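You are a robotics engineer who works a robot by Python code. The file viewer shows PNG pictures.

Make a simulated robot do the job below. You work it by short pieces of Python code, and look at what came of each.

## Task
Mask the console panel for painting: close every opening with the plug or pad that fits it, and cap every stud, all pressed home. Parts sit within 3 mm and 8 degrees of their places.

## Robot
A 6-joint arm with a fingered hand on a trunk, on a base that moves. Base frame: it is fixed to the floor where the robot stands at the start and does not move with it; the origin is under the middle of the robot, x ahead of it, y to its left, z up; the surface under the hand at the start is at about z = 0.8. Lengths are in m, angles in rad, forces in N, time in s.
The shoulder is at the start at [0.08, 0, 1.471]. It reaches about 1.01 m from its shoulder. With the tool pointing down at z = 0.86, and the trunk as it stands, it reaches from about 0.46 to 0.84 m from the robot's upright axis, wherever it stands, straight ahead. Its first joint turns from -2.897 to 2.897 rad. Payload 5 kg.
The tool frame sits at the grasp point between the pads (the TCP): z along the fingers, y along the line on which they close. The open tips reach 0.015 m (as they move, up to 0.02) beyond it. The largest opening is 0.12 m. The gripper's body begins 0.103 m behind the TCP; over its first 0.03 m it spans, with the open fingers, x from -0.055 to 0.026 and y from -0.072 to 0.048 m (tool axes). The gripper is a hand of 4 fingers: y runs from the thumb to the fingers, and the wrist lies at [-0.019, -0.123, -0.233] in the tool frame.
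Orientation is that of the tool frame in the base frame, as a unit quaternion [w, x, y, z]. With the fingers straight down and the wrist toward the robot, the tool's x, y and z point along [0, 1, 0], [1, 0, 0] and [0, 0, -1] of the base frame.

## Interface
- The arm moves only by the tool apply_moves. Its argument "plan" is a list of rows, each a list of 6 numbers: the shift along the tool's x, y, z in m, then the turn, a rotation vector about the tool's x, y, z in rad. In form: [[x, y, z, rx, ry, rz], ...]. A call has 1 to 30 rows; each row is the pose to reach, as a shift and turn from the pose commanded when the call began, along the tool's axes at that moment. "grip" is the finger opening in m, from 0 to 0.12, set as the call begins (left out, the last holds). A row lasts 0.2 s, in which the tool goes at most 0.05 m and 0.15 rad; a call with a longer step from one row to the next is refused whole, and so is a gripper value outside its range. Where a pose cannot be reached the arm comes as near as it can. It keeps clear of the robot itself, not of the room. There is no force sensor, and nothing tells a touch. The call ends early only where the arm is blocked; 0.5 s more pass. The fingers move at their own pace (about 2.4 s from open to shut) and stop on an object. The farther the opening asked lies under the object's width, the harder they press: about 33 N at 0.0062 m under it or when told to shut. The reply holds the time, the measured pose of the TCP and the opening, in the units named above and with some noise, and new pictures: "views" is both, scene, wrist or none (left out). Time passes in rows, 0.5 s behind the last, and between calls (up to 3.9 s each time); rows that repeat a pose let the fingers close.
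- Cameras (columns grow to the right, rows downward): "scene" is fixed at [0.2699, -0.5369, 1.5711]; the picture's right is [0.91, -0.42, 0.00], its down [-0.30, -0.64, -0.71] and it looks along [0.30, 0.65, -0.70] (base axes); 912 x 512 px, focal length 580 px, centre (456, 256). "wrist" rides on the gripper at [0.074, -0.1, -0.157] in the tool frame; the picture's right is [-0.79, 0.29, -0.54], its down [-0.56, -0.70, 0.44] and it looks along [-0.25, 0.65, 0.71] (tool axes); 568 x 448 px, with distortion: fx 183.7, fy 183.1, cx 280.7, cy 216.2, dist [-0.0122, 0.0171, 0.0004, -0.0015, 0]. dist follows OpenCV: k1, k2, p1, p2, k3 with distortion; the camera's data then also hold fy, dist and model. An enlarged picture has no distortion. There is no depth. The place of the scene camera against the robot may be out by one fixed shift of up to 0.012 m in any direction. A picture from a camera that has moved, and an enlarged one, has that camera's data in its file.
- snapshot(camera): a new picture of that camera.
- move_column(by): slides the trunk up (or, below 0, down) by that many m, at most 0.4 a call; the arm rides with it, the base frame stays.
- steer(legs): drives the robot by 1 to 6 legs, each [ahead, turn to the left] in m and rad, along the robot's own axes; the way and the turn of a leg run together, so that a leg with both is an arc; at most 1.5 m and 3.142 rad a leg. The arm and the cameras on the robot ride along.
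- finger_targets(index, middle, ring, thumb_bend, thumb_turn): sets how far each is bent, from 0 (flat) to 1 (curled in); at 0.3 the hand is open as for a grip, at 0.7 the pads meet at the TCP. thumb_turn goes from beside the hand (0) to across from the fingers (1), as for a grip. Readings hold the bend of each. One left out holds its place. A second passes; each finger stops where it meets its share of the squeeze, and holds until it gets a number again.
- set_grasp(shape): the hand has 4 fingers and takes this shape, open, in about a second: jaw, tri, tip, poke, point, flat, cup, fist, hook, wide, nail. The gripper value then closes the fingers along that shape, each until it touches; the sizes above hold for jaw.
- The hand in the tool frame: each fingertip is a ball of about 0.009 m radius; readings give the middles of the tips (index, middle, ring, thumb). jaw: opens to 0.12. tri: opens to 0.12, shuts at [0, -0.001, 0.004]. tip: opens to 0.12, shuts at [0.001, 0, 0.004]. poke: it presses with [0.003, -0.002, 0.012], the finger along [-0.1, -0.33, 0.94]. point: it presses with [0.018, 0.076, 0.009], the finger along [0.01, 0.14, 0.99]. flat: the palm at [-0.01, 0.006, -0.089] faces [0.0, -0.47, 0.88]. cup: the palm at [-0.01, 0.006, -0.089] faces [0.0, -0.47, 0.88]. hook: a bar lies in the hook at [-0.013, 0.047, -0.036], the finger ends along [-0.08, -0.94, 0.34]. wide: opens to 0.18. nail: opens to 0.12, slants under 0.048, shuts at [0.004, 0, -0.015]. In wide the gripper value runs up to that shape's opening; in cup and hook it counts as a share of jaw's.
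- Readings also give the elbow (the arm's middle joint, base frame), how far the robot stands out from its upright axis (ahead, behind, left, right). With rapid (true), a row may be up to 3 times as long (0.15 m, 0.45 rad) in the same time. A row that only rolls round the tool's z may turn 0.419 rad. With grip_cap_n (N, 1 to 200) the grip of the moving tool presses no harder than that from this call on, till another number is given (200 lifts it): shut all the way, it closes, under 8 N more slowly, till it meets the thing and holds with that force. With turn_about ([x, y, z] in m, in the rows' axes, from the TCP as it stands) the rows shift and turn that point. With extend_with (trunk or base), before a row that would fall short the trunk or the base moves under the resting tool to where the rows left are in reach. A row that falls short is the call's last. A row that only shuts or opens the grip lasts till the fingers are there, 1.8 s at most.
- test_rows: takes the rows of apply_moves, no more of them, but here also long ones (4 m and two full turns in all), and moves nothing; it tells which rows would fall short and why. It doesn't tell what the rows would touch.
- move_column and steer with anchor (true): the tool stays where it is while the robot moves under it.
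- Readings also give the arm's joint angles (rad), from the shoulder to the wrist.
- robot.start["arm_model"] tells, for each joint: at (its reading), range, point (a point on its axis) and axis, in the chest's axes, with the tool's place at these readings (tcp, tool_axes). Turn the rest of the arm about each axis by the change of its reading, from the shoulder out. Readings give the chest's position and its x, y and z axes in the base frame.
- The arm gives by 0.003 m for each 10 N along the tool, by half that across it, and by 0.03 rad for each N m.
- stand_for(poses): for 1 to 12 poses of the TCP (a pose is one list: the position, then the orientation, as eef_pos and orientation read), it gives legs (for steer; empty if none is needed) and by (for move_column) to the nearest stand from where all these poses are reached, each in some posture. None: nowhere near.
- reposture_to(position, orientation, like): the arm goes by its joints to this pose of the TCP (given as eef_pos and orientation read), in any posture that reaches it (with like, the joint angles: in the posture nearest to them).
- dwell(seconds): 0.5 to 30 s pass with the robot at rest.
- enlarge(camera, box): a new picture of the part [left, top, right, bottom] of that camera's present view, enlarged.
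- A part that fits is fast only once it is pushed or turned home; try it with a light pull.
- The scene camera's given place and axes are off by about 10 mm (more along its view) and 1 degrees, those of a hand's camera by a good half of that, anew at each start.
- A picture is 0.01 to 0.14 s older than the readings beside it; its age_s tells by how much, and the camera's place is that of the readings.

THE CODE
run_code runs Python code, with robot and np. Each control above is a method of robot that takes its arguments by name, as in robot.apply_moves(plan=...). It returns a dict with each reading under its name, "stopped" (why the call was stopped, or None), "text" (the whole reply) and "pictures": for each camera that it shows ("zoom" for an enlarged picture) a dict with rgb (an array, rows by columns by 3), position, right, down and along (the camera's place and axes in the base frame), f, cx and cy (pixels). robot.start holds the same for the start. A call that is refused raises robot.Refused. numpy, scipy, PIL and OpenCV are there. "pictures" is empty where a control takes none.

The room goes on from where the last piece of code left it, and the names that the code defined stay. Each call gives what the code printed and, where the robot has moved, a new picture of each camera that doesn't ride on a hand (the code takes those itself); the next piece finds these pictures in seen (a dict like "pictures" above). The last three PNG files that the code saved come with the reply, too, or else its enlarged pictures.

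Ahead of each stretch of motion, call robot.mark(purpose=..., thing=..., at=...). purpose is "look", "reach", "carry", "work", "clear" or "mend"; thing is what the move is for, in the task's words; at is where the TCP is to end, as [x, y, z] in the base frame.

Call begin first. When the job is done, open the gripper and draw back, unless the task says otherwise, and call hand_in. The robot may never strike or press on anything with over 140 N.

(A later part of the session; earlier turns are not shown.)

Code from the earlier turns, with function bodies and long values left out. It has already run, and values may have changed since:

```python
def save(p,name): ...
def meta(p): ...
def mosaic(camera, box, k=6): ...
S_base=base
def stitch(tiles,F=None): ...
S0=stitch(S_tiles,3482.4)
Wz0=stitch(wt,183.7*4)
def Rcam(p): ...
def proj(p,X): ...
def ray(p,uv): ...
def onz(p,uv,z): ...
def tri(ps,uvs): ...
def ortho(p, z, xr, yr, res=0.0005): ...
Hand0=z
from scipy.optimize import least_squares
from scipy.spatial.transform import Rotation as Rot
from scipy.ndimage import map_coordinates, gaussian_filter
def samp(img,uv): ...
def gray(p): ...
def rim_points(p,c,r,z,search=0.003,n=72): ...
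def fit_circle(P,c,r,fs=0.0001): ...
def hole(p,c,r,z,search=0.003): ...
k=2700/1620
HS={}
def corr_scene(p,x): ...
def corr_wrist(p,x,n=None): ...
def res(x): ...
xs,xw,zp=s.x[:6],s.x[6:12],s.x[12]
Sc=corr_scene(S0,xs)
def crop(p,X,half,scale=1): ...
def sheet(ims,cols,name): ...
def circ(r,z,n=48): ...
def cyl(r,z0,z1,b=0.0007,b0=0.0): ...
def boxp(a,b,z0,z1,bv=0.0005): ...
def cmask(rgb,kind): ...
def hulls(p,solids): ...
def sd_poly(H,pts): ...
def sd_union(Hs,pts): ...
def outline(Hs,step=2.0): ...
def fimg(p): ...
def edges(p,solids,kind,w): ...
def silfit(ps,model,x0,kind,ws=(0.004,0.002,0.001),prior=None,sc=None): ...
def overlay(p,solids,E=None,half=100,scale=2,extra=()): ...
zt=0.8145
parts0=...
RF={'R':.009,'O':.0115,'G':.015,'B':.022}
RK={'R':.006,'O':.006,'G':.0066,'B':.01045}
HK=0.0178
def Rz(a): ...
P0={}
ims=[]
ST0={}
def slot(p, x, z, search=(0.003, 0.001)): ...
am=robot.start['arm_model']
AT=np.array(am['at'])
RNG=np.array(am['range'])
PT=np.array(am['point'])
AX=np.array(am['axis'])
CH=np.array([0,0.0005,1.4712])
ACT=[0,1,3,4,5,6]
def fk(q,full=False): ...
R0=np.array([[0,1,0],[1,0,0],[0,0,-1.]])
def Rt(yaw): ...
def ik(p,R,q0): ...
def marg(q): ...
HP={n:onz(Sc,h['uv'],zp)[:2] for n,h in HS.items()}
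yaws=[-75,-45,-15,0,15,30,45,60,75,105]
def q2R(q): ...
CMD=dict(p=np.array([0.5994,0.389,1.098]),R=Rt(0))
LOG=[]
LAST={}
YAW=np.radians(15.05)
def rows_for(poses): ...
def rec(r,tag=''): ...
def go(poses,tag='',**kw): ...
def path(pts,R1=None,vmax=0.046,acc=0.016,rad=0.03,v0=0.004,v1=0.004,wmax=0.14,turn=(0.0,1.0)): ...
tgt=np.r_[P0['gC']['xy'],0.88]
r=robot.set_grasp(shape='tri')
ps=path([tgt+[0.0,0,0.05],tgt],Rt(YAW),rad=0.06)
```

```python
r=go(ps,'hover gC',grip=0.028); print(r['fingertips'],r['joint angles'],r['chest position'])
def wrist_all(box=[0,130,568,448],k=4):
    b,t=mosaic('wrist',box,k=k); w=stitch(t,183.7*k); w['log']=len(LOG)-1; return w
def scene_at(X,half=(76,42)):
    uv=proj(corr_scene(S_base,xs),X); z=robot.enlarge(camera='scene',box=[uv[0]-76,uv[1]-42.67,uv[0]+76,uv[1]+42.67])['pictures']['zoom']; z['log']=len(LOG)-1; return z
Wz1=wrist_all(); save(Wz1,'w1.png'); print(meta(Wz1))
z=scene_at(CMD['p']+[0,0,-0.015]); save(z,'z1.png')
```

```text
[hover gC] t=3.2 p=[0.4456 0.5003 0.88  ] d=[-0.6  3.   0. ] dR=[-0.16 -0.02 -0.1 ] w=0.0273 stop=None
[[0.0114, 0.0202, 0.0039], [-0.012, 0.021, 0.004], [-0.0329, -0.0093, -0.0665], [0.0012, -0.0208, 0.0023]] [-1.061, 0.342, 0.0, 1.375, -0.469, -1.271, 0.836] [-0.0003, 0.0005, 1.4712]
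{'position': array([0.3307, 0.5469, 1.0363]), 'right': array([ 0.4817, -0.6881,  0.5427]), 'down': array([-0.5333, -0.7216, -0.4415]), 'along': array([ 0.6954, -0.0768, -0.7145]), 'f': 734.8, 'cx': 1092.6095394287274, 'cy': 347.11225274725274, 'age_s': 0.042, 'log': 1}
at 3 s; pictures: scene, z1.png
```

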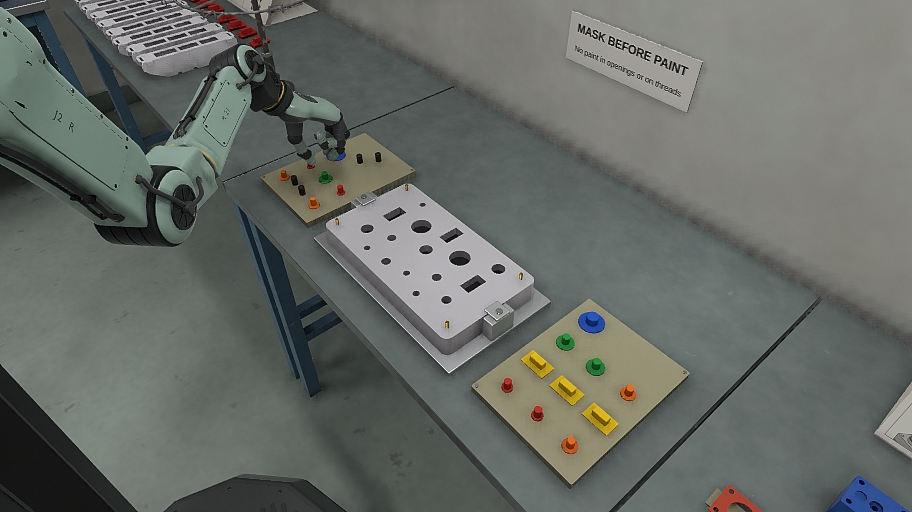

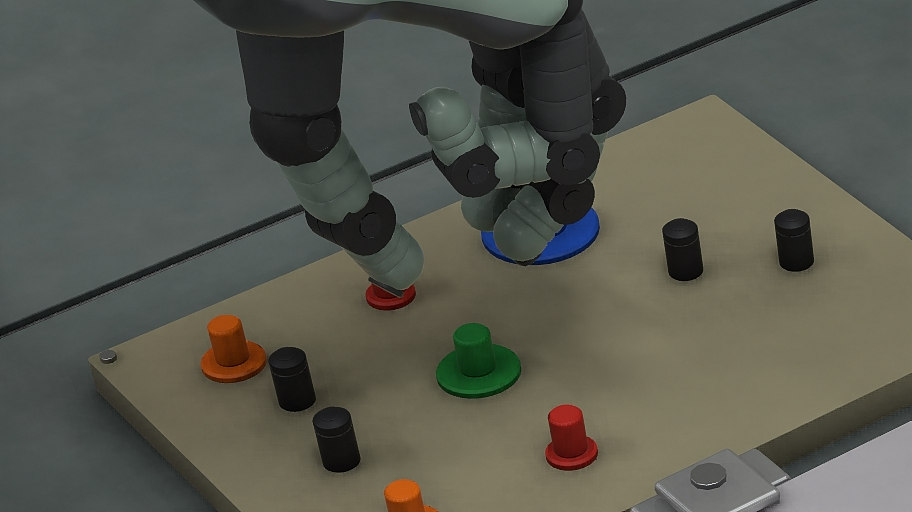

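View /workdir/runs/start0/w1.png

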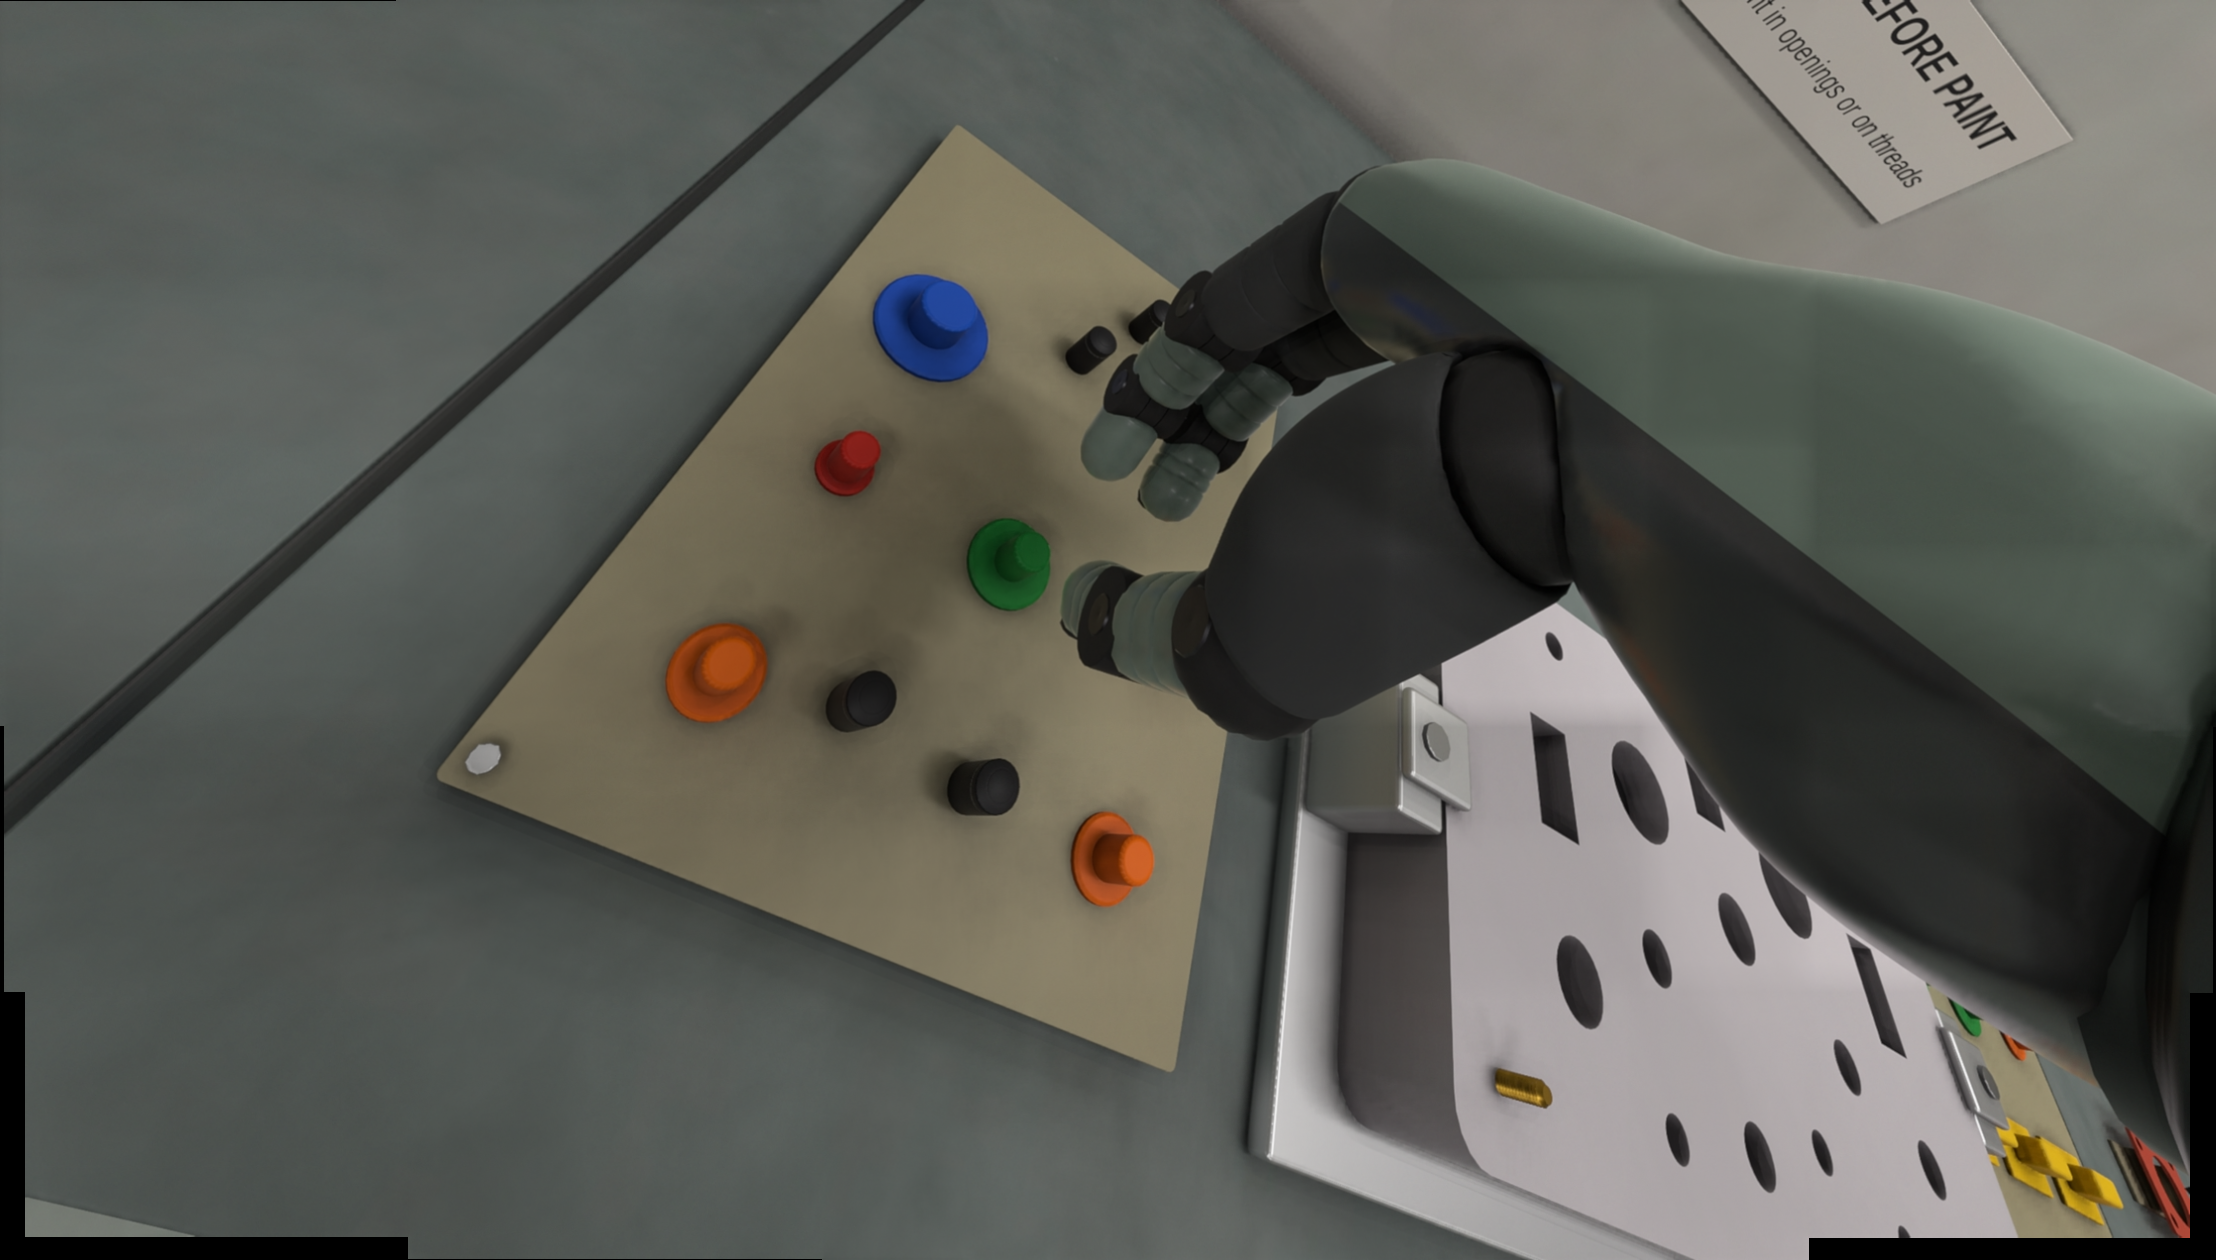

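```python
HR={'R':.006,'O':.0085,'G':.012,'B':.019}
def solids(kd,p,R=np.eye(3),shank=False):
    if kd in RF:
        L=[cyl(RF[kd],0,0.002,0.0005),cyl(RK[kd],0,HK,0.001)]
        if shank: L.append(SHANK[kd])
    elif kd=='Y':
        L=[boxp(.0141,.0227,0,0.002),boxp(.005,.015,0,HK,0.0012)]
        if shank: L.append(SHANK[kd])
    elif kd=='K': L=[cyl(.0064,0,.0193,0.001)]
    elif kd=='S': L=[cyl(.0029,0,.0131,0.001)]
    return [P@R.T+p for P in L]
LM={}  # landmarks: xy, level
for n,v in P0.items(): LM[n]=dict(xy=np.array(v['xy']),lv='t',kind=v['kind'])
for n,v in HP.items(): LM[n]=dict(xy=np.array(v),lv='p',kind='S' if n[0]=='S' else 'h'+n[0])
CAL=dict(xs=xs.copy(),xw=xw.copy(),zp=zp,zt=zt,yaw=YAW)
def lmX(n): return np.r_[LM[n]['xy'],CAL['zp'] if LM[n]['lv']=='p' else CAL['zt']]
def cam(p):
    if p['cam']=='s': return corr_scene(p,CAL['xs'])
    return corr_wrist(p,CAL['xw'],p.get('nz'))
def inside(p,X,m=30):
    c=(X-p['position'])@p['along']
    if c<0.03: return False
    u,v=proj(p,X); H,W=p['rgb'].shape[:2]; return m<u<W-m and m<v<H-m
def measure(p,names,search=0.003,verbose=True):
    gray(p); fimg(p); c=cam(p); out={}
    for n in names:
        X=lmX(n); kd=LM[n]['kind']
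        if not inside(c,X): continue
        try:
            if kd=='hY':
                h=slot(c,[X[0],X[1],CAL['yaw'],.02,.011],X[2],(search,0.001))
                if h is None or h['n']<95 or abs(h['x'][3]-.02)>.0004 or abs(h['x'][4]-.011)>.0004: continue
                xy=h['c']
            elif kd[0]=='h':
                h=hole(c,X,HR[kd[1]],X[2],search)
                if h is None or h['n']<62 or abs(h['r']-HR[kd[1]])>0.0003: continue
                xy=h['c']
            else:
                R=Rz(CAL['yaw']); model=lambda x:solids(kd,np.r_[x,X[2]],R)
                xy,i=silfit([c],model,X[:2],kd,ws=(search,0.0015,0.001))
                tot=len(outline(hulls(c,model(xy)))[0])
                if i['n'][0]<0.7*tot or i['mad']>0.15: continue
        except Exception as e: continue
        out[n]=proj(c,np.r_[xy,X[2]])
        if verbose: print(n,((xy-X[:2])*1000).round(2),end='; ')
    p['obs']=out
    if verbose: print()
    return out
PICS=[]
def light(p):
    return {k_:v for k_,v in p.items() if k_ not in('rgb','g','fl')}
def ba(pics,sp=0.0003,sr=0.001,verbose=True):
    names=sorted(LM); ix={n:i for i,n in enumerate(names)}; wp=[p for p in pics if p['cam']=='w']
    x0=np.r_[CAL['xs'],CAL['xw'],CAL['zp'],CAL['zt'],np.concatenate([LM[n]['xy'] for n in names]),np.concatenate([p.get('nz',np.zeros(6)) for p in wp])]
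    o=14+2*len(names); isp=np.array([LM[n]['lv']=='p' for n in names])
    pre=[(p,np.array([ix[n] for n in p['obs']],int),np.array([p['obs'][n] for n in p['obs']]).reshape(-1,2)) for p in pics]
    def f(x):
        X=np.c_[x[14:o].reshape(-1,2),np.where(isp,x[12],x[13])]; out=[]; j=0
        for p,idx,uv in pre:
            if p['cam']=='s': c=corr_scene(p,x[:6])
            else: c=corr_wrist(p,x[6:12],x[o+6*j:o+6*j+6]); j+=1
            if len(idx):
                dep=(X[idx]-c['position'])@c['along']
                out.append(((proj(c,X[idx])-uv)*(dep/c['f'])[:,None]/(0.0001+0.0001*dep[:,None]*(p['cam']=='w'))).ravel())
            if 'tips' in p:
                Xt,uvt=p['tips']; dep=(Xt-c['position'])@c['along']
                out.append(((proj(c,Xt)-uvt)*(dep/c['f'])[:,None]/0.001).ravel())
        out+=[x[:3]/0.012,x[3:6]/0.012,x[6:9]/0.005,x[9:12]/0.007,(x[o:].reshape(-1,6)/np.r_[[sp]*3,[sr]*3]).ravel()]
        return np.concatenate(out)
    s=least_squares(f,x0,x_scale=0.001,loss='soft_l1',f_scale=2.0); x=s.x
    CAL.update(xs=x[:6],xw=x[6:12],zp=x[12],zt=x[13])
    for n in names: LM[n]['xy']=x[14+2*ix[n]:16+2*ix[n]]
    for j,p in enumerate(wp): p['nz']=x[o+6*j:o+6*j+6]
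    d=LM['S2']['xy']-LM['S1']['xy']+LM['S4']['xy']-LM['S3']['xy']; e=LM['S1']['xy']-LM['S3']['xy']+LM['S2']['xy']-LM['S4']['xy']
    CAL['yaw']=np.arctan2(e[1],e[0])-np.pi/2
    if verbose:
        C=np.linalg.inv(s.jac.T@s.jac); sd=np.sqrt(np.diag(C))
        print('xs',x[:6],'xw',x[6:12],'zp,zt',x[12:14],'yaw',np.degrees(CAL['yaw']),'rms',np.sqrt((s.fun**2).mean()).round(2)); print('sd',sd[:16])
        for p in wp: print(p.get('log'),len(p['obs']),(p['nz'][:3]*1000).round(2),np.degrees(p['nz'][3:]).round(3))
S0['cam']='s'; Wz0['cam']='w'; Wz1['cam']='w'; Wz0['log']=0
measure(S0,LM,0.001,False); print(len(S0['obs'])); measure(Wz0,LM); measure(Wz1,LM,0.005)
PICS=[S0,Wz0,Wz1]; ba(PICS)
measure(Wz1,LM,0.002); measure(Wz0,LM,0.002);measure(S0,LM,0.001,False); ba(PICS)
print(lmX('gC'),lmX('G1'))
```

```text
40
rA [-0.03  0.2 ]; rB [-0.03  0.12]; oA [-0.01  0.14]; oB [0.05 0.14]; gA [-0.04  0.15]; gB [0.01 0.11]; bA [-0.01  0.14]; rC [-0.03  0.02]; rD [-0.03 -0.13]; oC [-0.1  0. ]; gC [-0.04 -0.04]; bB [-0.1  -0.06]; kA [-0.11 -0.58]; kB [-0.25 -0.58]; kC [-0.18 -0.54]; kD [-0.16 -0.53]; G1 [ 0.   -0.01]; O1 [-0.  0.]; R1 [-0.01 -0.04]; O2 [-0.01  0.01]; R2 [0.01 0.  ]; R3 [ 0.01 -0.  ]; O3 [-0.01 -0.05]; O4 [-0.01 -0.05]; G2 [-0.01  0.02]; B2 [-0.01  0.  ]; G3 [-0.01 -0.02]; R4 [ 0.   -0.02]; Y1 [-0.01  0.03]; Y3 [-0.02 -0.02]; S1 [-0.28 -0.98]; S2 [-0.52 -0.54]; S3 [-0.28 -0.95]; S4 [-0.33 -0.79]; 
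rD [2.65 1.1 ]; oC [2.57 0.54]; oD [2.53 1.03]; gC [2.67 0.86]; bB [2.84 1.18]; kA [ 2.64 -0.18]; kB [2.52 0.18]; kC [3.37 0.41]; G1 [ 3.1  -0.62]; O1 [ 3.26 -0.72]; R1 [ 2.99 -0.85]; O2 [ 3.08 -1.03]; R2 [ 3.21 -1.12]; O3 [ 3.39 -1.17]; O4 [ 3.31 -1.39]; G2 [ 3.45 -0.9 ]; R4 [ 3.68 -0.29]; B1 [ 3.6  -0.65]; Y1 [ 3.44 -0.47]; S1 [ 2.93 -1.83]; 
xs [-0.0003  0.0083 -0.0098  0.0106 -0.0002 -0.0086] xw [-0.0026 -0.0009 -0.0037  0.0051 -0.0018  0.0123] zp,zt [0.8549 0.8172] yaw 14.816844729974584 rms 0.72
sd [0.0029 0.0022 0.005  0.0004 0.0005 0.0052 0.0039 0.003  0.0045 0.0029 0.0024 0.0038 0.005  0.005  0.0025 0.0029]
0 34 [ 0.06  0.04 -0.02] [0.045 0.014 0.002]
1 20 [-0.06 -0.04  0.03] [-0.027 -0.028 -0.006]
rD [-0.05  0.09]; oC [0.03 0.05]; oD [0.01 0.07]; gC [-0.02  0.06]; bB [0.06 0.06]; kA [ 0.04 -0.06]; kB [ 0.11 -0.1 ]; kC [ 0.19 -0.1 ]; G1 [-0.07  0.08]; O1 [-0.05  0.07]; R1 [-0.08  0.11]; O2 [-0.06  0.06]; R2 [-0.03  0.04]; O3 [ 0.03 -0.  ]; O4 [ 0.02 -0.03]; G2 [ 0.01 -0.01]; R4 [-0.01  0.07]; B1 [0.03 0.02]; Y1 [-0.02  0.04]; S1 [ 0.21 -0.42]; 
oA [-0.04  0.04]; oB [-0.01 -0.07]; gA [ 0.05 -0.1 ]; gB [ 0.04 -0.14]; bA [ 0.09 -0.17]; rC [0.04 0.05]; rD [0.03 0.03]; oC [ 0.06 -0.03]; gC [0.06 0.01]; bB [0.1  0.03]; kA [-0.05 -0.  ]; kB [-0.01 -0.07]; kC [-0.04 -0.07]; kD [-0.   -0.09]; G1 [0.03 0.05]; O1 [0.01 0.04]; R1 [0.02 0.03]; O2 [0.02 0.07]; R2 [0.02 0.05]; R3 [0.02 0.06]; O3 [0.   0.03]; O4 [0.02 0.06]; G2 [0.01 0.06]; B2 [0.01 0.06]; G3 [0.   0.04]; R4 [0.01 0.02]; Y1 [0.01 0.07]; Y3 [-0.01  0.06]; S1 [-0.01 -0.09]; S3 [-0.01 -0.41]; S4 [-0.03 -0.41]; 
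xs [-0.0006  0.008  -0.0099  0.0108 -0.0004 -0.0087] xw [-0.0024 -0.0006 -0.0039  0.0051 -0.0018  0.0122] zp,zt [0.855  0.8173] yaw 14.794576804373587 rms 0.62
sd [0.0029 0.0022 0.005  0.0004 0.0005 0.0052 0.0039 0.003  0.0045 0.0029 0.0024 0.0038 0.005  0.005  0.0025 0.0029]
0 31 [ 0.06  0.04 -0.01] [0.046 0.012 0.005]
1 20 [-0.06 -0.05  0.01] [-0.028 -0.026 -0.009]
[0.4451 0.4998 0.8173] [0.4623 0.2672 0.855 ]
at 3 s; pictures: none, as the robot has not moved
```

```python
for n,kd,x0 in [('S1','S',[.0029,.0131,.001]),('kA','K',[.0064,.0193,.001]),('kB','K',[.0064,.0193,.001]),('kC','K',[.0064,.0193,.001])]:
    X=lmX(n); model=lambda x:[cyl(x[2],0,x[3],x[4])+[x[0],x[1],X[2]]]
    x,i=silfit([cam(S0),cam(Wz0),cam(Wz1)],model,np.r_[X[:2],x0],kd,ws=(0.0015,0.001,0.001)); print(n,(x*1000).round(2),X,i['n'],i['mad'])
def tipsW(l):
    L=LOG[l]; return L['tips']@L['R'].T+L['p']
def sph(c,r,n=400):
    i=np.arange(n)+0.5; ph=np.arccos(1-2*i/n); th=np.pi*(1+5**.5)*i
    return c+r*np.stack([np.cos(th)*np.sin(ph),np.sin(th)*np.sin(ph),np.cos(ph)],1)
Hand0['cam']='s'; Hand0['log']=0; Hand1=z; Hand1['cam']='s'
Wt=robot.enlarge(camera='wrist',box=[240,215,334.67,289.67])['pictures']['zoom']; Wt['cam']='w'; Wt['log']=1; Wt['nz']=Wz1['nz']
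ims=[]
for p,js in [(Hand0,[0,1,3]),(Hand1,[0,1,3]),(Wz1,[0,1,3]),(Wz0,[3])]:
    for j in js:
        ims.append(overlay(cam(p),[sph(tipsW(p['log'])[j],0.009)],half=70,scale=2.5))
sheet(ims,4,'z1.png')
```

```text
S1 [417.09 301.6    2.88  13.99   1.6 ] [0.417  0.3016 0.855 ] [58, 48, 80] 0.047668150305411244
kA [387.82 470.66   6.4   19.1    0.52] [0.3878 0.4707 0.8173] [93, 110, 103] 0.03225806371835478
kB [382.55 511.43   6.39  19.12   0.5 ] [0.3825 0.5115 0.8173] [92, 138, 105] 0.02783136095766
kC [531.71 527.4    6.35  19.07   0.59] [0.5317 0.5274 0.8173] [87, 64, 76] 0.05240747045893476
at 3 s; pictures: z1.png
```

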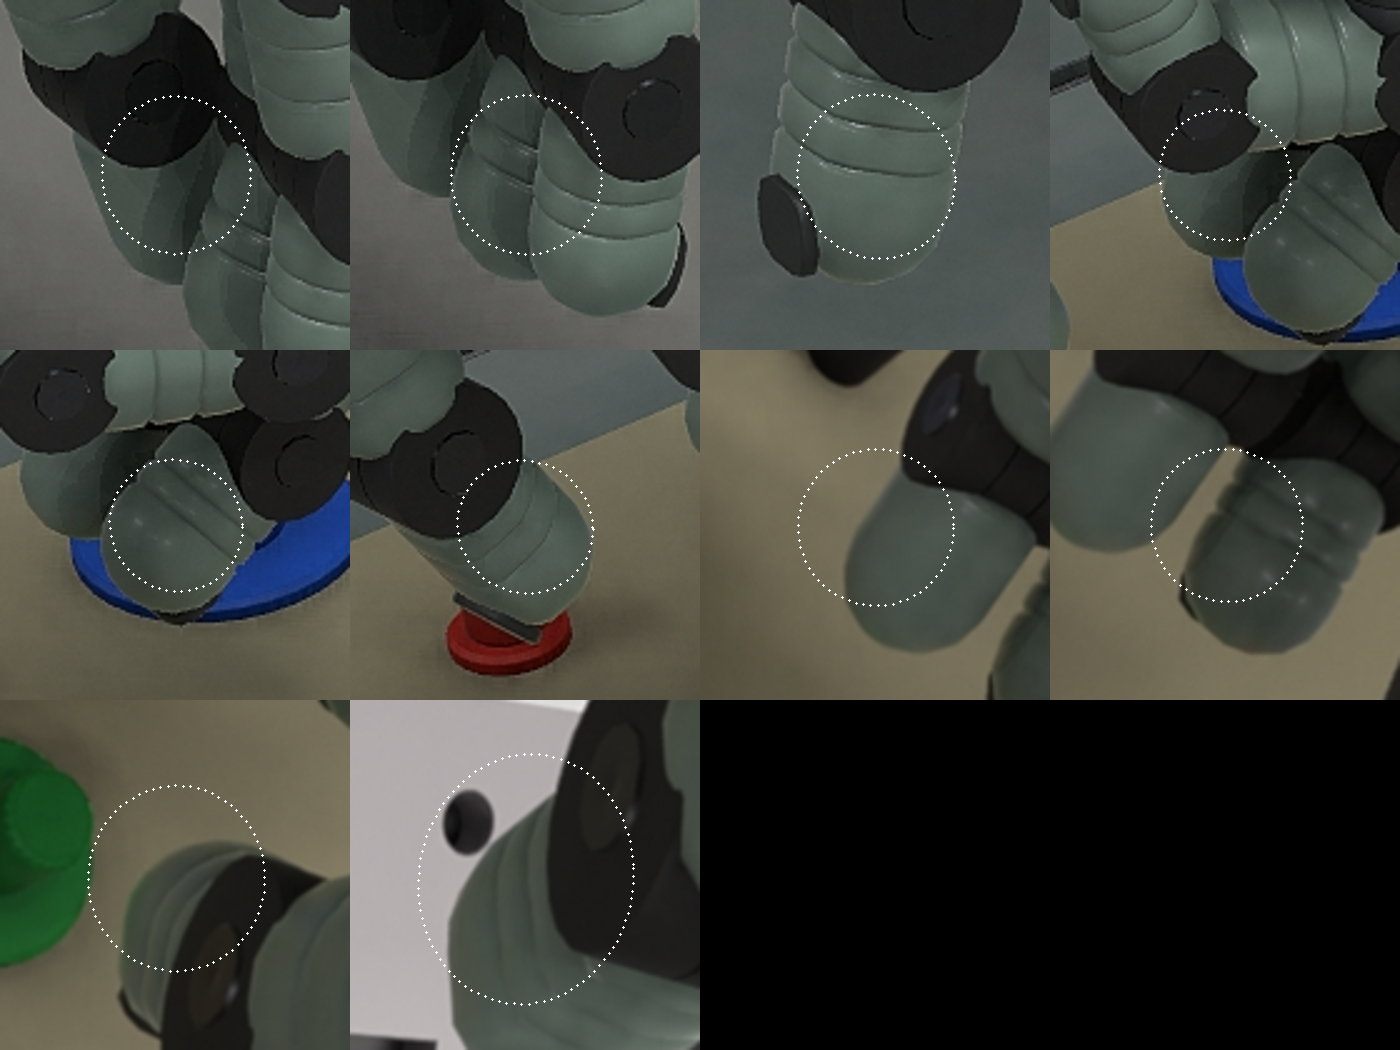

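```python
def solids(kd,p,R=np.eye(3),shank=False):
    if kd in RF:
        L=[cyl(RF[kd],0,0.002,0.0005),cyl(RK[kd],0,HK,0.001)]
        if shank: L.append(SHANK[kd])
    elif kd=='Y':
        L=[boxp(.0141,.0227,0,0.002),boxp(.005,.015,0,HK,0.0012)]
        if shank: L.append(SHANK[kd])
    elif kd=='K': L=[cyl(.0064,0,.0191,0.0005)]
    elif kd=='S': L=[cyl(.0029,0,.014,0.0016)]
    return [P@R.T+p for P in L]
man=[(Hand0,[0,1,3],[(178,205),(181,201),(160,200)]),(Hand1,[0,1,3],[(178,194),(170,194),(170,200)]),(Wz1,[0,1,3],[(222,226),(212,229),(213,235)])]
for p,js,uvs in man:
    X=tipsW(p['log'])[js]; U=[]
    for Xj,uv in zip(X,uvs):
        c=proj(cam(p),sph(Xj,0.009).mean(0)); U.append(np.array([int(c[0])-70,int(c[1])-70])+np.array(uv)/2.5)
    p['tips']=(X,np.array(U)); p.setdefault('obs',{})
PICS=[S0,Wz0,Wz1,Hand0,Hand1]
for p in (S0,Wz0,Wz1): measure(p,LM,0.0015,False)
ba(PICS)
ims=[]
for p,js in [(Hand0,[0,1,3]),(Hand1,[0,1,3]),(Wz1,[0,1,3]),(Wz0,[3])]:
    for j in js:
        ims.append(overlay(cam(p),[sph(tipsW(p['log'])[j],0.009)],half=70,scale=2.2))
sheet(ims,5,'z1.png'); print(lmX('gC'),lmX('G1'))
```

```text
xs [ 0.0028  0.0099 -0.0085  0.0109 -0.0003 -0.0066] xw [-0.0064 -0.0061 -0.0036  0.0056 -0.0031  0.0108] zp,zt [0.8538 0.816 ] yaw 14.916483328765898 rms 0.51
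sd [0.0027 0.0016 0.0012 0.0004 0.0005 0.0026 0.0006 0.0006 0.0006 0.0017 0.0014 0.0019 0.0005 0.0006 0.0007 0.0007]
0 31 [-0.2   0.37  0.34] [0.036 0.016 0.004]
1 20 [ 0.29 -0.25 -0.33] [-0.018 -0.027 -0.006]
[0.4471 0.5063 0.816 ] [0.4648 0.2728 0.8538]
at 3 s; pictures: z1.png
```

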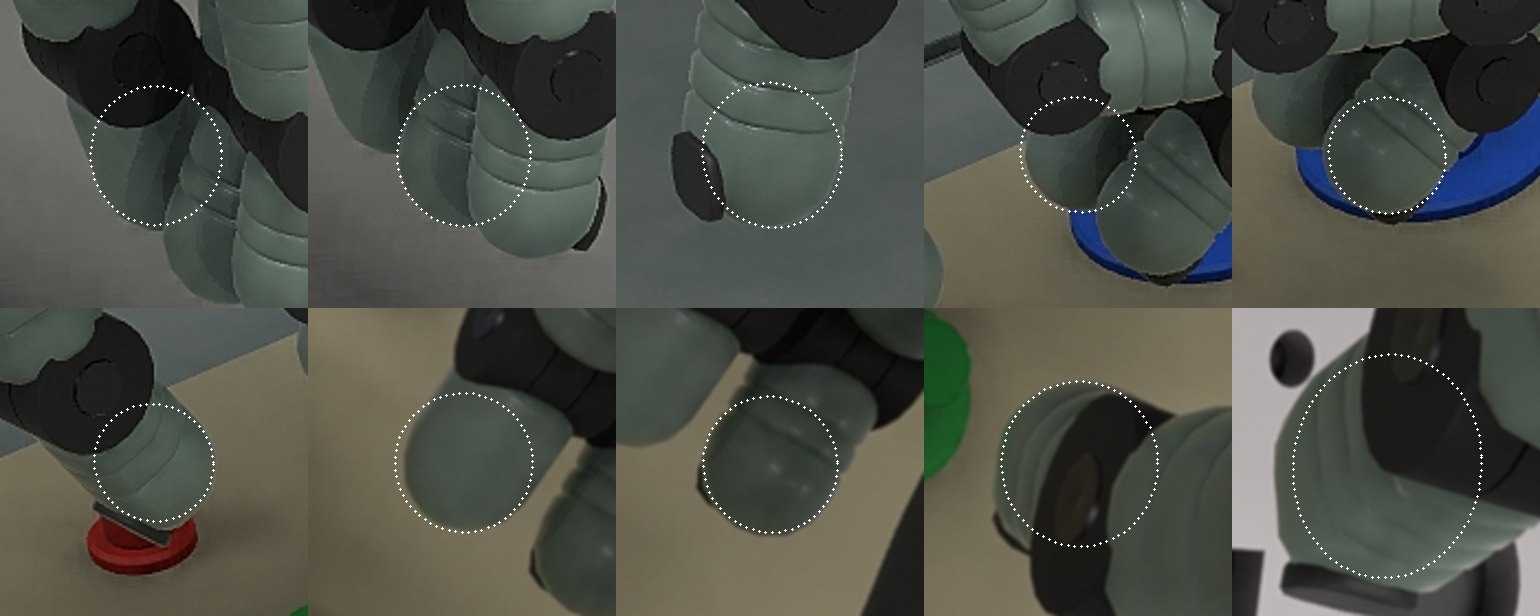

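```python
CMD['p']=CMD['p']+np.array([-0.0003,0.002,0])   # re-estimate of where the commanded pose really is
YAW=np.radians(14.92); RT=Rt(YAW)
def graspP(n,off=(-0.0003,0.0026),h=0.0155,R=None):
    R=RT if R is None else R
    return lmX(n)+[0,0,h]-R@np.array([off[0],off[1],0])
g=graspP('gC'); robot.mark(purpose='reach',thing='green plug',at=g.tolist())
r=go(path([g+[0,0,0.022],g],RT,vmax=0.02,acc=0.008,rad=0.015),'down gC'); print(r['fingertips'],r['chest position'],r['joint angles'])
def wz(box=[225,205,339,295]):
    z=robot.enlarge(camera='wrist',box=box)['pictures']['zoom']; z['cam']='w'; z['log']=len(LOG)-1; return z
def sz(X=None):
    z=scene_at(CMD['p']+[0,0,-0.01] if X is None else X); z['cam']='s'; return z
w=wz(); s_=sz(); save(w,'z1.png'); save(s_,'z2.png')
print('plug in tool',LOG[-1]['R'].T@(lmX('gC')-LOG[-1]['p']))
```

```text
[down gC] t=4.5 p=[0.4449 0.5055 0.8308] d=[ 0.4 -0.4 -0.7] dR=[-0.18  0.14  0.03] w=0.0296 stop=None
[[0.0114, 0.022, 0.0051], [-0.0117, 0.0227, 0.0044], [-0.0323, -0.0078, -0.0654], [0.0002, -0.0239, 0.0032]] [-0.0001, 0.0006, 1.4712] [-1.065, 0.361, 0.0, 1.208, -0.497, -1.141, 0.916]
plug in tool [0.0003 0.0024 0.0148]
at 5 s; pictures: scene, z1.png, z2.png
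```

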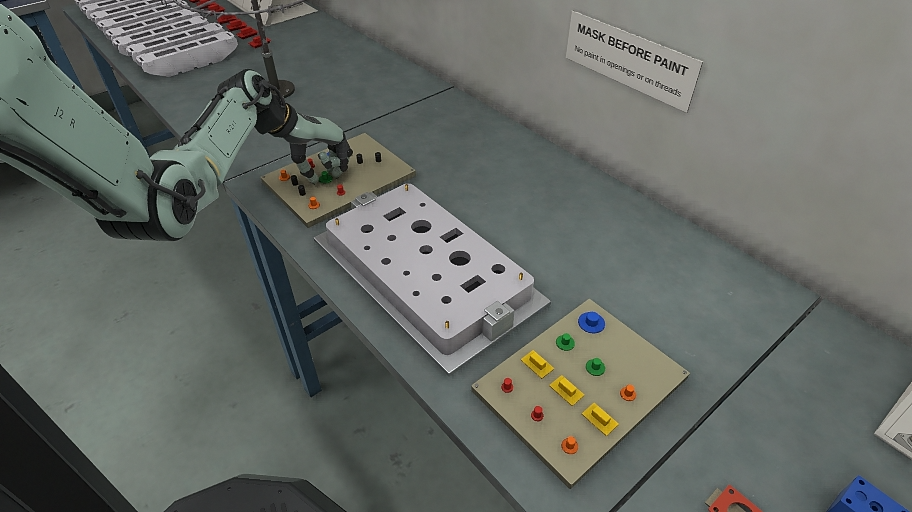

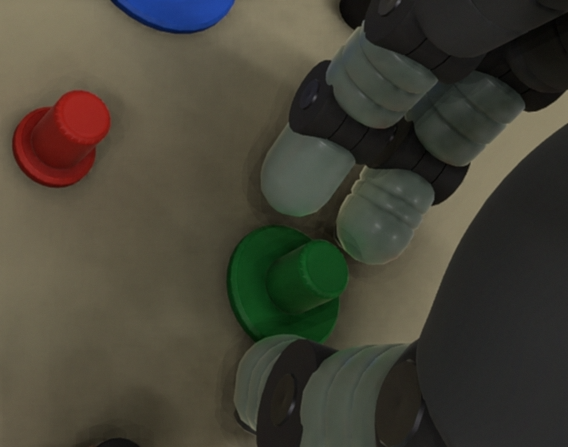

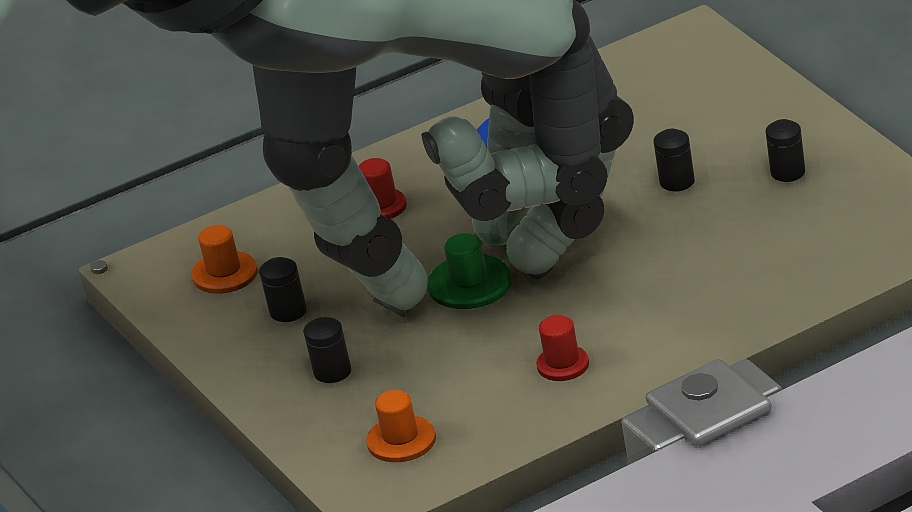

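```python
g=CMD['p']+[0,0,0.002]
r=go([(g,RT)]*4,'close gC',grip=0.0,grip_cap_n=15); print(r['fingertips'],r['bend'])
w=wz(); s_=sz(); save(w,'z1.png'); save(s_,'z2.png')
print('plug in tool',LOG[-1]['R'].T@(lmX('gC')-LOG[-1]['p']))
```

```text
[close gC] t=5.8 p=[0.4456 0.505  0.8332] d=[ 1.1 -0.9 -0.3] dR=[-0.09  0.07  0.03] w=0.0002 stop=None
[[0.0122, 0.0092, 0.0057], [-0.0121, 0.0086, 0.0047], [-0.0323, -0.0078, -0.0654], [0.0004, -0.0139, 0.0046]] [0.68, 0.7, 0.95, 0.68, 1.0]
plug in tool [0.0009 0.0018 0.0172]
at 6 s; pictures: scene, z1.png, z2.png
```

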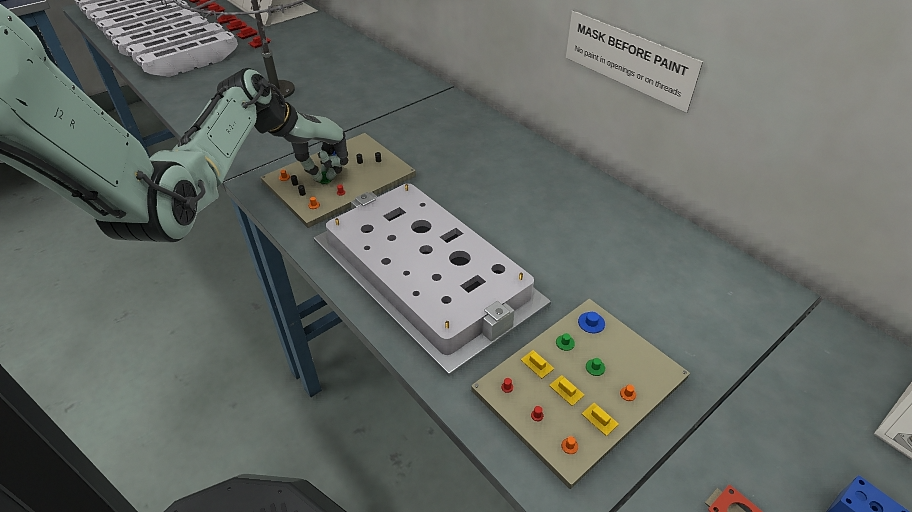

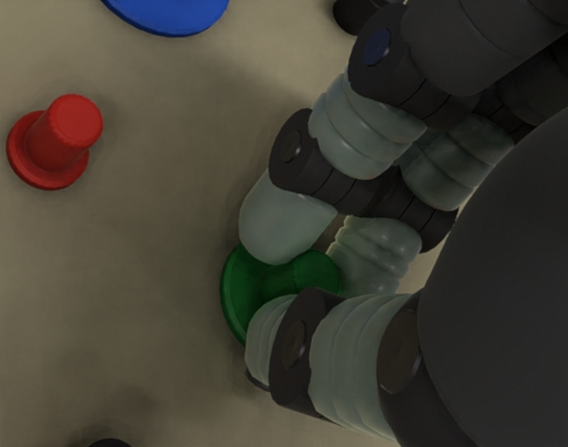

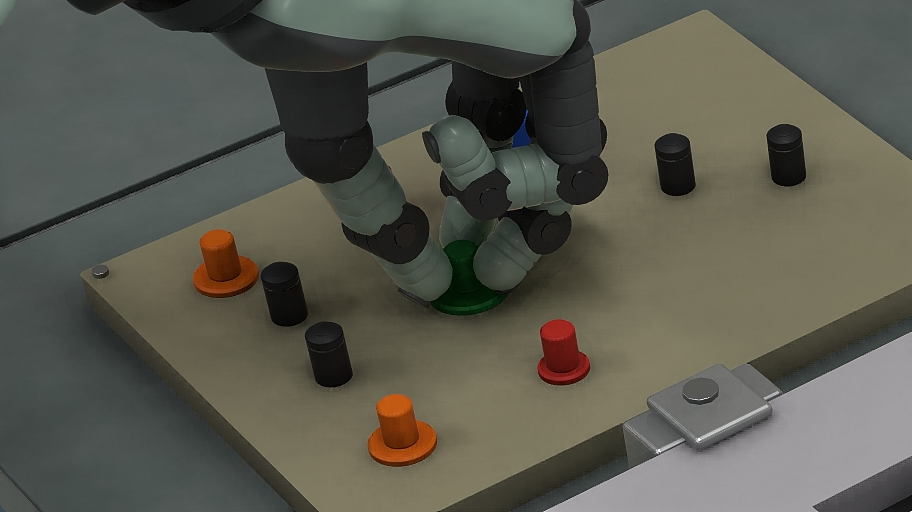

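```python
robot.mark(purpose='carry',thing='green plug',at=(lmX('G1')+[0,0,0.017]).tolist())
r=go(path([CMD['p']+[0,0,0.06]],RT,vmax=0.02,acc=0.006,v0=0.002),'lift gC'); print(r['fingertips'],r['bend'])
w=wz(); s_=sz(); save(w,'z1.png'); save(s_,'z2.png')
```

```text
[lift gC] t=7.3 p=[0.4447 0.5055 0.8934] d=[ 0.2 -0.4 -0.1] dR=[0.   0.   0.03] w=0.0024 stop=None
[[0.0117, 0.0078, 0.0046], [-0.0111, 0.0067, 0.0046], [-0.033, -0.006, -0.0772], [0.0003, -0.0127, 0.0037]] [0.7, 0.7, 1.0, 0.68, 1.0]
at 7 s; pictures: scene, z1.png, z2.png
```

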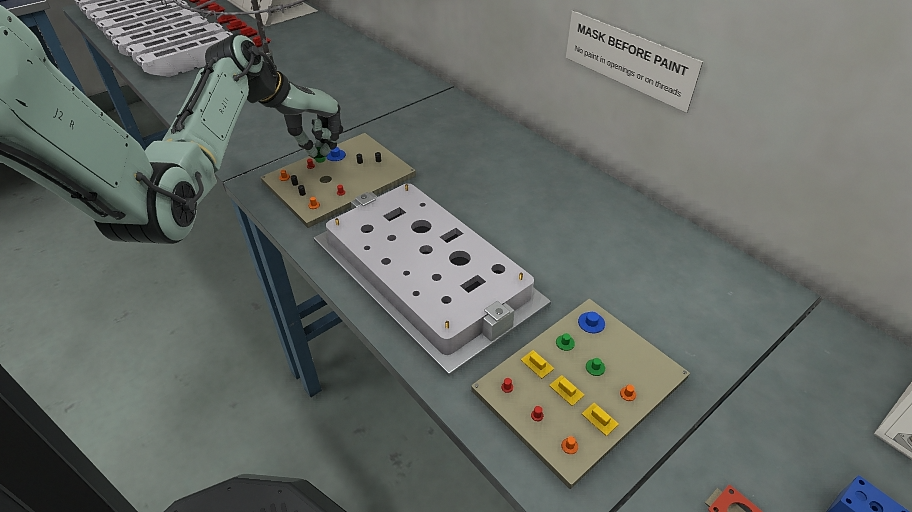

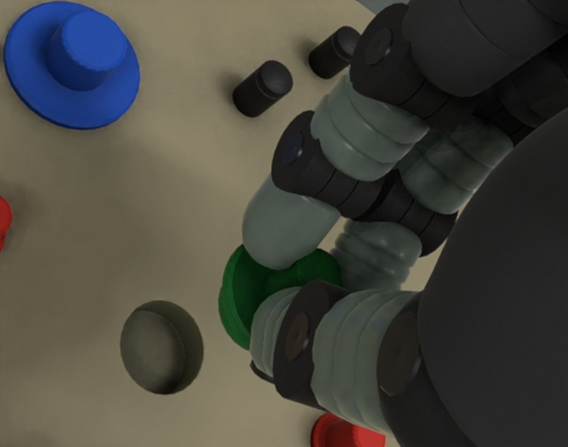

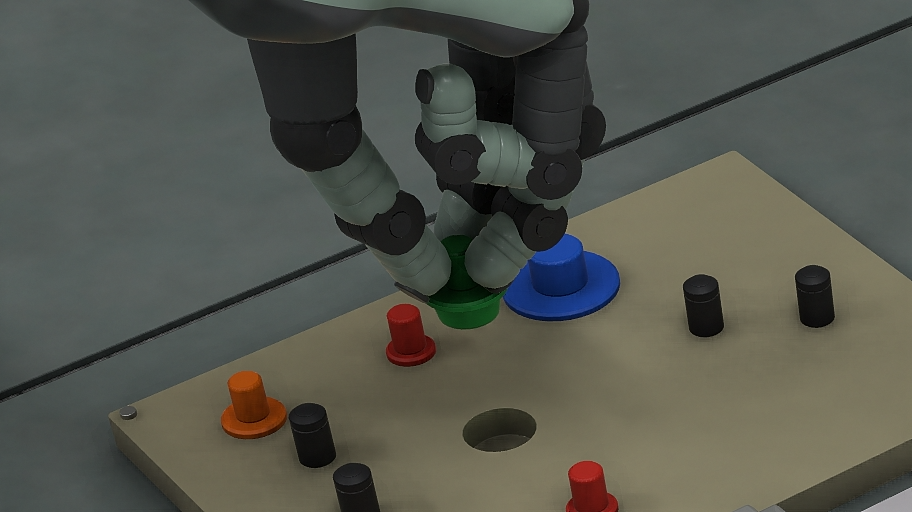

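```python
Wz2=wrist_all([100,150,460,448]); Wz2['cam']='w'; measure(Wz2,[n for n in LM if n!='gC'],0.002); PICS.append(Wz2); ba(PICS)
w['nz']=Wz2['nz']
def big(p,X,half,scale): return crop(cam(p),X,half,scale)
Xp=LOG[-1]['p']+[0,0,-0.015]
sheet([big(s_,Xp,80,5),big(w,Xp,100,4)],2,'z1.png')
h=hole(cam(Wz2),lmX('gC'),0.0125,CAL['zt']); print(h['c'],h['r'],h['n'],lmX('gC'))
```

```text
rC [-1.17 -0.02]; rD [-1.33 -0.63]; oC [-0.98 -0.07]; oD [-0.99 -0.65]; bB [-1.59 -0.62]; kA [-1.   -0.38]; kB [-1.   -0.57]; kC [-1.46 -0.5 ]; kD [-1.4 -0.5]; G1 [-1.05  0.66]; O1 [-1.05  0.75]; R1 [-0.91  0.82]; O2 [-0.88  0.91]; G2 [-1.05  0.9 ]; B2 [-1.02  0.91]; R4 [-1.47  0.67]; B1 [-1.27  0.8 ]; Y1 [-1.31  0.7 ]; S1 [-0.85  0.42]; 
xs [ 0.0045  0.008  -0.0077  0.011  -0.0003 -0.0046] xw [-0.0062 -0.0065 -0.004   0.0062 -0.0041  0.0097] zp,zt [0.8536 0.8157] yaw 15.028632983397118 rms 0.54
sd [0.0025 0.0015 0.0011 0.0004 0.0005 0.0024 0.0006 0.0005 0.0006 0.0015 0.0012 0.0018 0.0005 0.0005 0.0007 0.0007]
0 31 [-0.24  0.29  0.14] [0.022 0.008 0.029]
1 20 [-0.06 -0.57 -0.79] [-0.028 -0.011  0.015]
4 19 [0.39 0.27 0.44] [ 0.021 -0.004 -0.047]
[0.4468 0.5064] 0.012992382429342685 72 [0.447  0.5063 0.8157]
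at 7 s; pictures: z1.png
```

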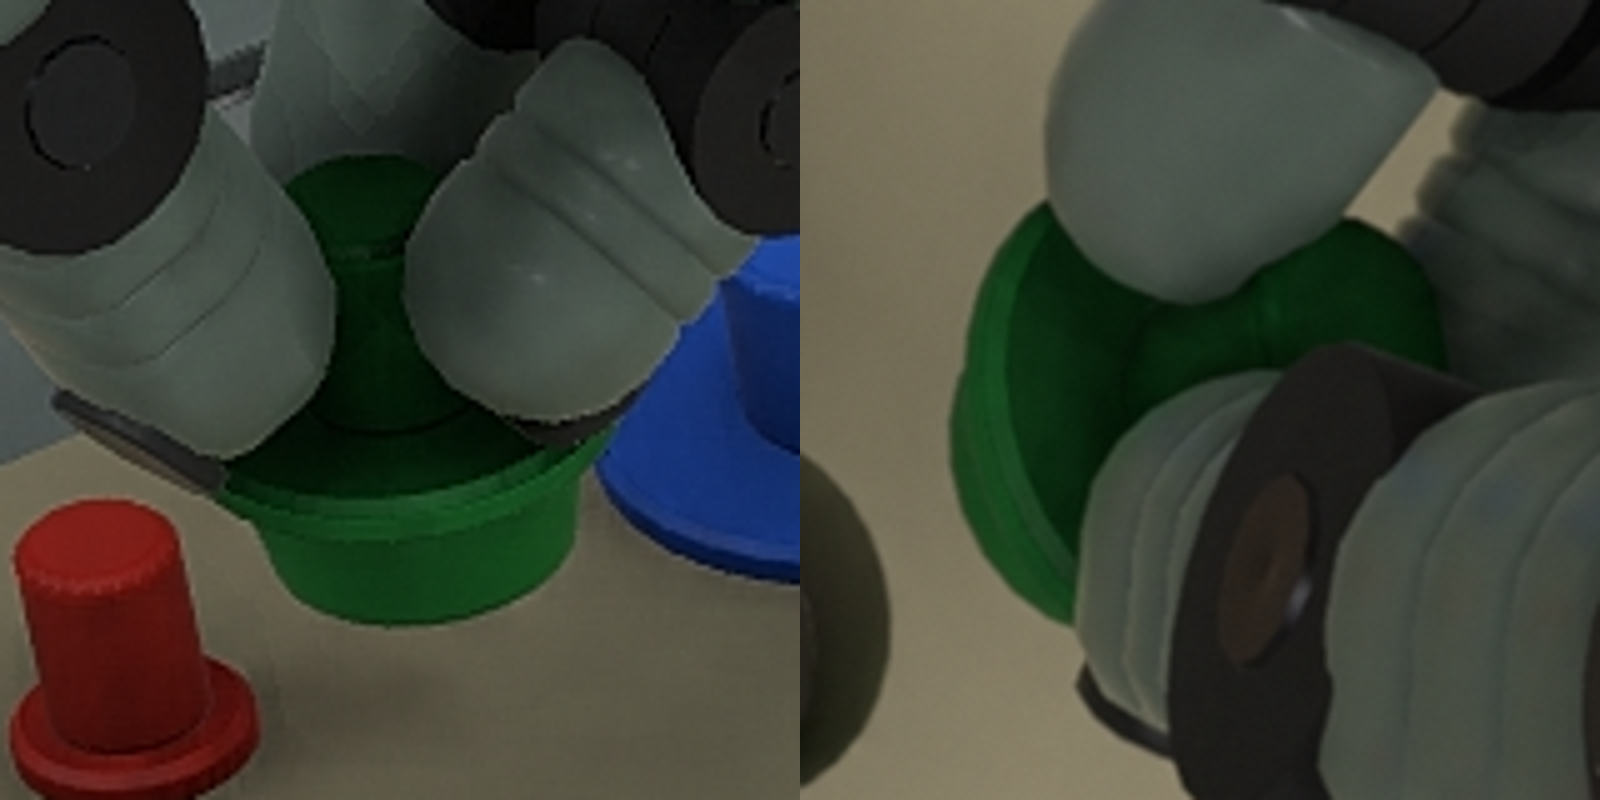

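```python
def edges2(p,sol,kind,w,tipsX=None):
    E=edges(p,sol,kind,w)
    if tipsX is None or not len(E): return E
    # drop edge points that lie on the outline of a finger which is nearer to the camera than the part
    c=np.vstack(sol).mean(0); keep=np.ones(len(E),bool)
    for caps in tipsX:
        if (caps.mean(0)-c)@(c-p['position'])/np.linalg.norm(c-p['position'])<0.002:
            keep&=sd_poly(hulls(p,[caps])[0],E)>0
    return E[keep]
def fingercaps(l,r=0.0102):
    L=LOG[l]; out=[]
    for j,sg in((0,1),(1,1),(3,-1)):
        t=L['tips'][j]; b=t+np.array([0,sg*0.014,-0.016])
        out.append(np.vstack([sph(t,r,150),sph(b,r+0.002,150),sph(t+[0,sg*0.004,0.002],r-0.001,100)])@L['R'].T+L['p'])
    return out
def occl_ok(p,E,sol,l):
    # keep points whose outside neighbour is not a finger, or that belong to the knob's top against a finger behind
    Hs=hulls(p,sol); eps=0.5
    gx=(sd_union(Hs,E+[eps,0])-sd_union(Hs,E-[eps,0])); gy=(sd_union(Hs,E+[0,eps])-sd_union(Hs,E-[0,eps]))
    n=np.stack([gx,gy],1); n/=np.linalg.norm(n,axis=1)[:,None]+1e-9
    return samp(fimg(p),E+4*n)
def heldfit(ps,model,x0,kind,l,ws=(0.003,0.0015,0.0008,0.0006),prior=None,sc=None):
    x=np.array(x0,float)
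    for w in ws:
        sol=model(x); c=sol[0].mean(0)
        pxm=[p['f']/((c-p['position'])@p['along']) for p in ps]
        E=[edges(p,sol,kind,max(2.5,w*k_)) for p,k_ in zip(ps,pxm)]
        def f(x):
            sol=model(x); o=[sd_union(hulls(p,sol),e)/k_*1000 for p,e,k_ in zip(ps,E,pxm) if len(e)]
            if prior is not None: o.append(prior(x))
            return np.concatenate(o)
        s=least_squares(f,x,loss='cauchy',f_scale=max(0.1,w*120),x_scale=0.001 if sc is None else sc); x=s.x
    r=f(x); J=s.jac
    try: sd=np.sqrt(np.diag(np.linalg.inv(J.T@J)))*0.2
    except: sd=None
    return x,dict(E=E,n=[len(e) for e in E],mad=np.median(np.abs(r)),sd=sd,inl=(np.abs(r)<0.15).sum())
def shank(r0,r1,L,b=0.0005): return np.vstack([circ(r0,0),circ(r1,-L+b),circ(r1-b,-L)])
def model(x):
    R=Rot.from_rotvec([x[3],x[4],0]).as_matrix()
    return [P@R.T+x[:3] for P in [cyl(RF['G'],0,0.002,0.0005),cyl(RK['G'],0,HK,0.001),shank(x[5],x[6],x[7])]]
fimg(w);fimg(s_); cs=[cam(s_),cam(w)]
L=LOG[-1]; x0=np.r_[L['p']+L['R']@[0,0.001,0.017],0,0,0.012,0.011,0.012]
x,i=heldfit(cs,model,x0,'G',-1,sc=[.001]*3+[.05,.05]+[.001]*3,prior=lambda x:[(x[5]-0.012)*1000]); print(x,i['n'],i['mad'],i['sd'],i['inl'])
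print('in tool',L['R'].T@(x[:3]-L['p']),np.degrees(L['R'].T@[x[3],x[4],0]))
sheet([overlay(cs[0],model(x),i['E'][0],80,5),overlay(cs[1],model(x),i['E'][1],100,4)],2,'z1.png')
```

```text
[ 0.4443  0.5053  0.8772 -0.0056 -0.0016  0.012   0.0105  0.0102] [69, 85] 0.048608838766688374 [0.0001 0.0001 0.0001 0.0087 0.0065 0.0002 0.0001 0.0002] 137
in tool [-0.0001 -0.0004  0.0162] [-0.0069 -0.3319  0.    ]
at 7 s; pictures: z1.png
```

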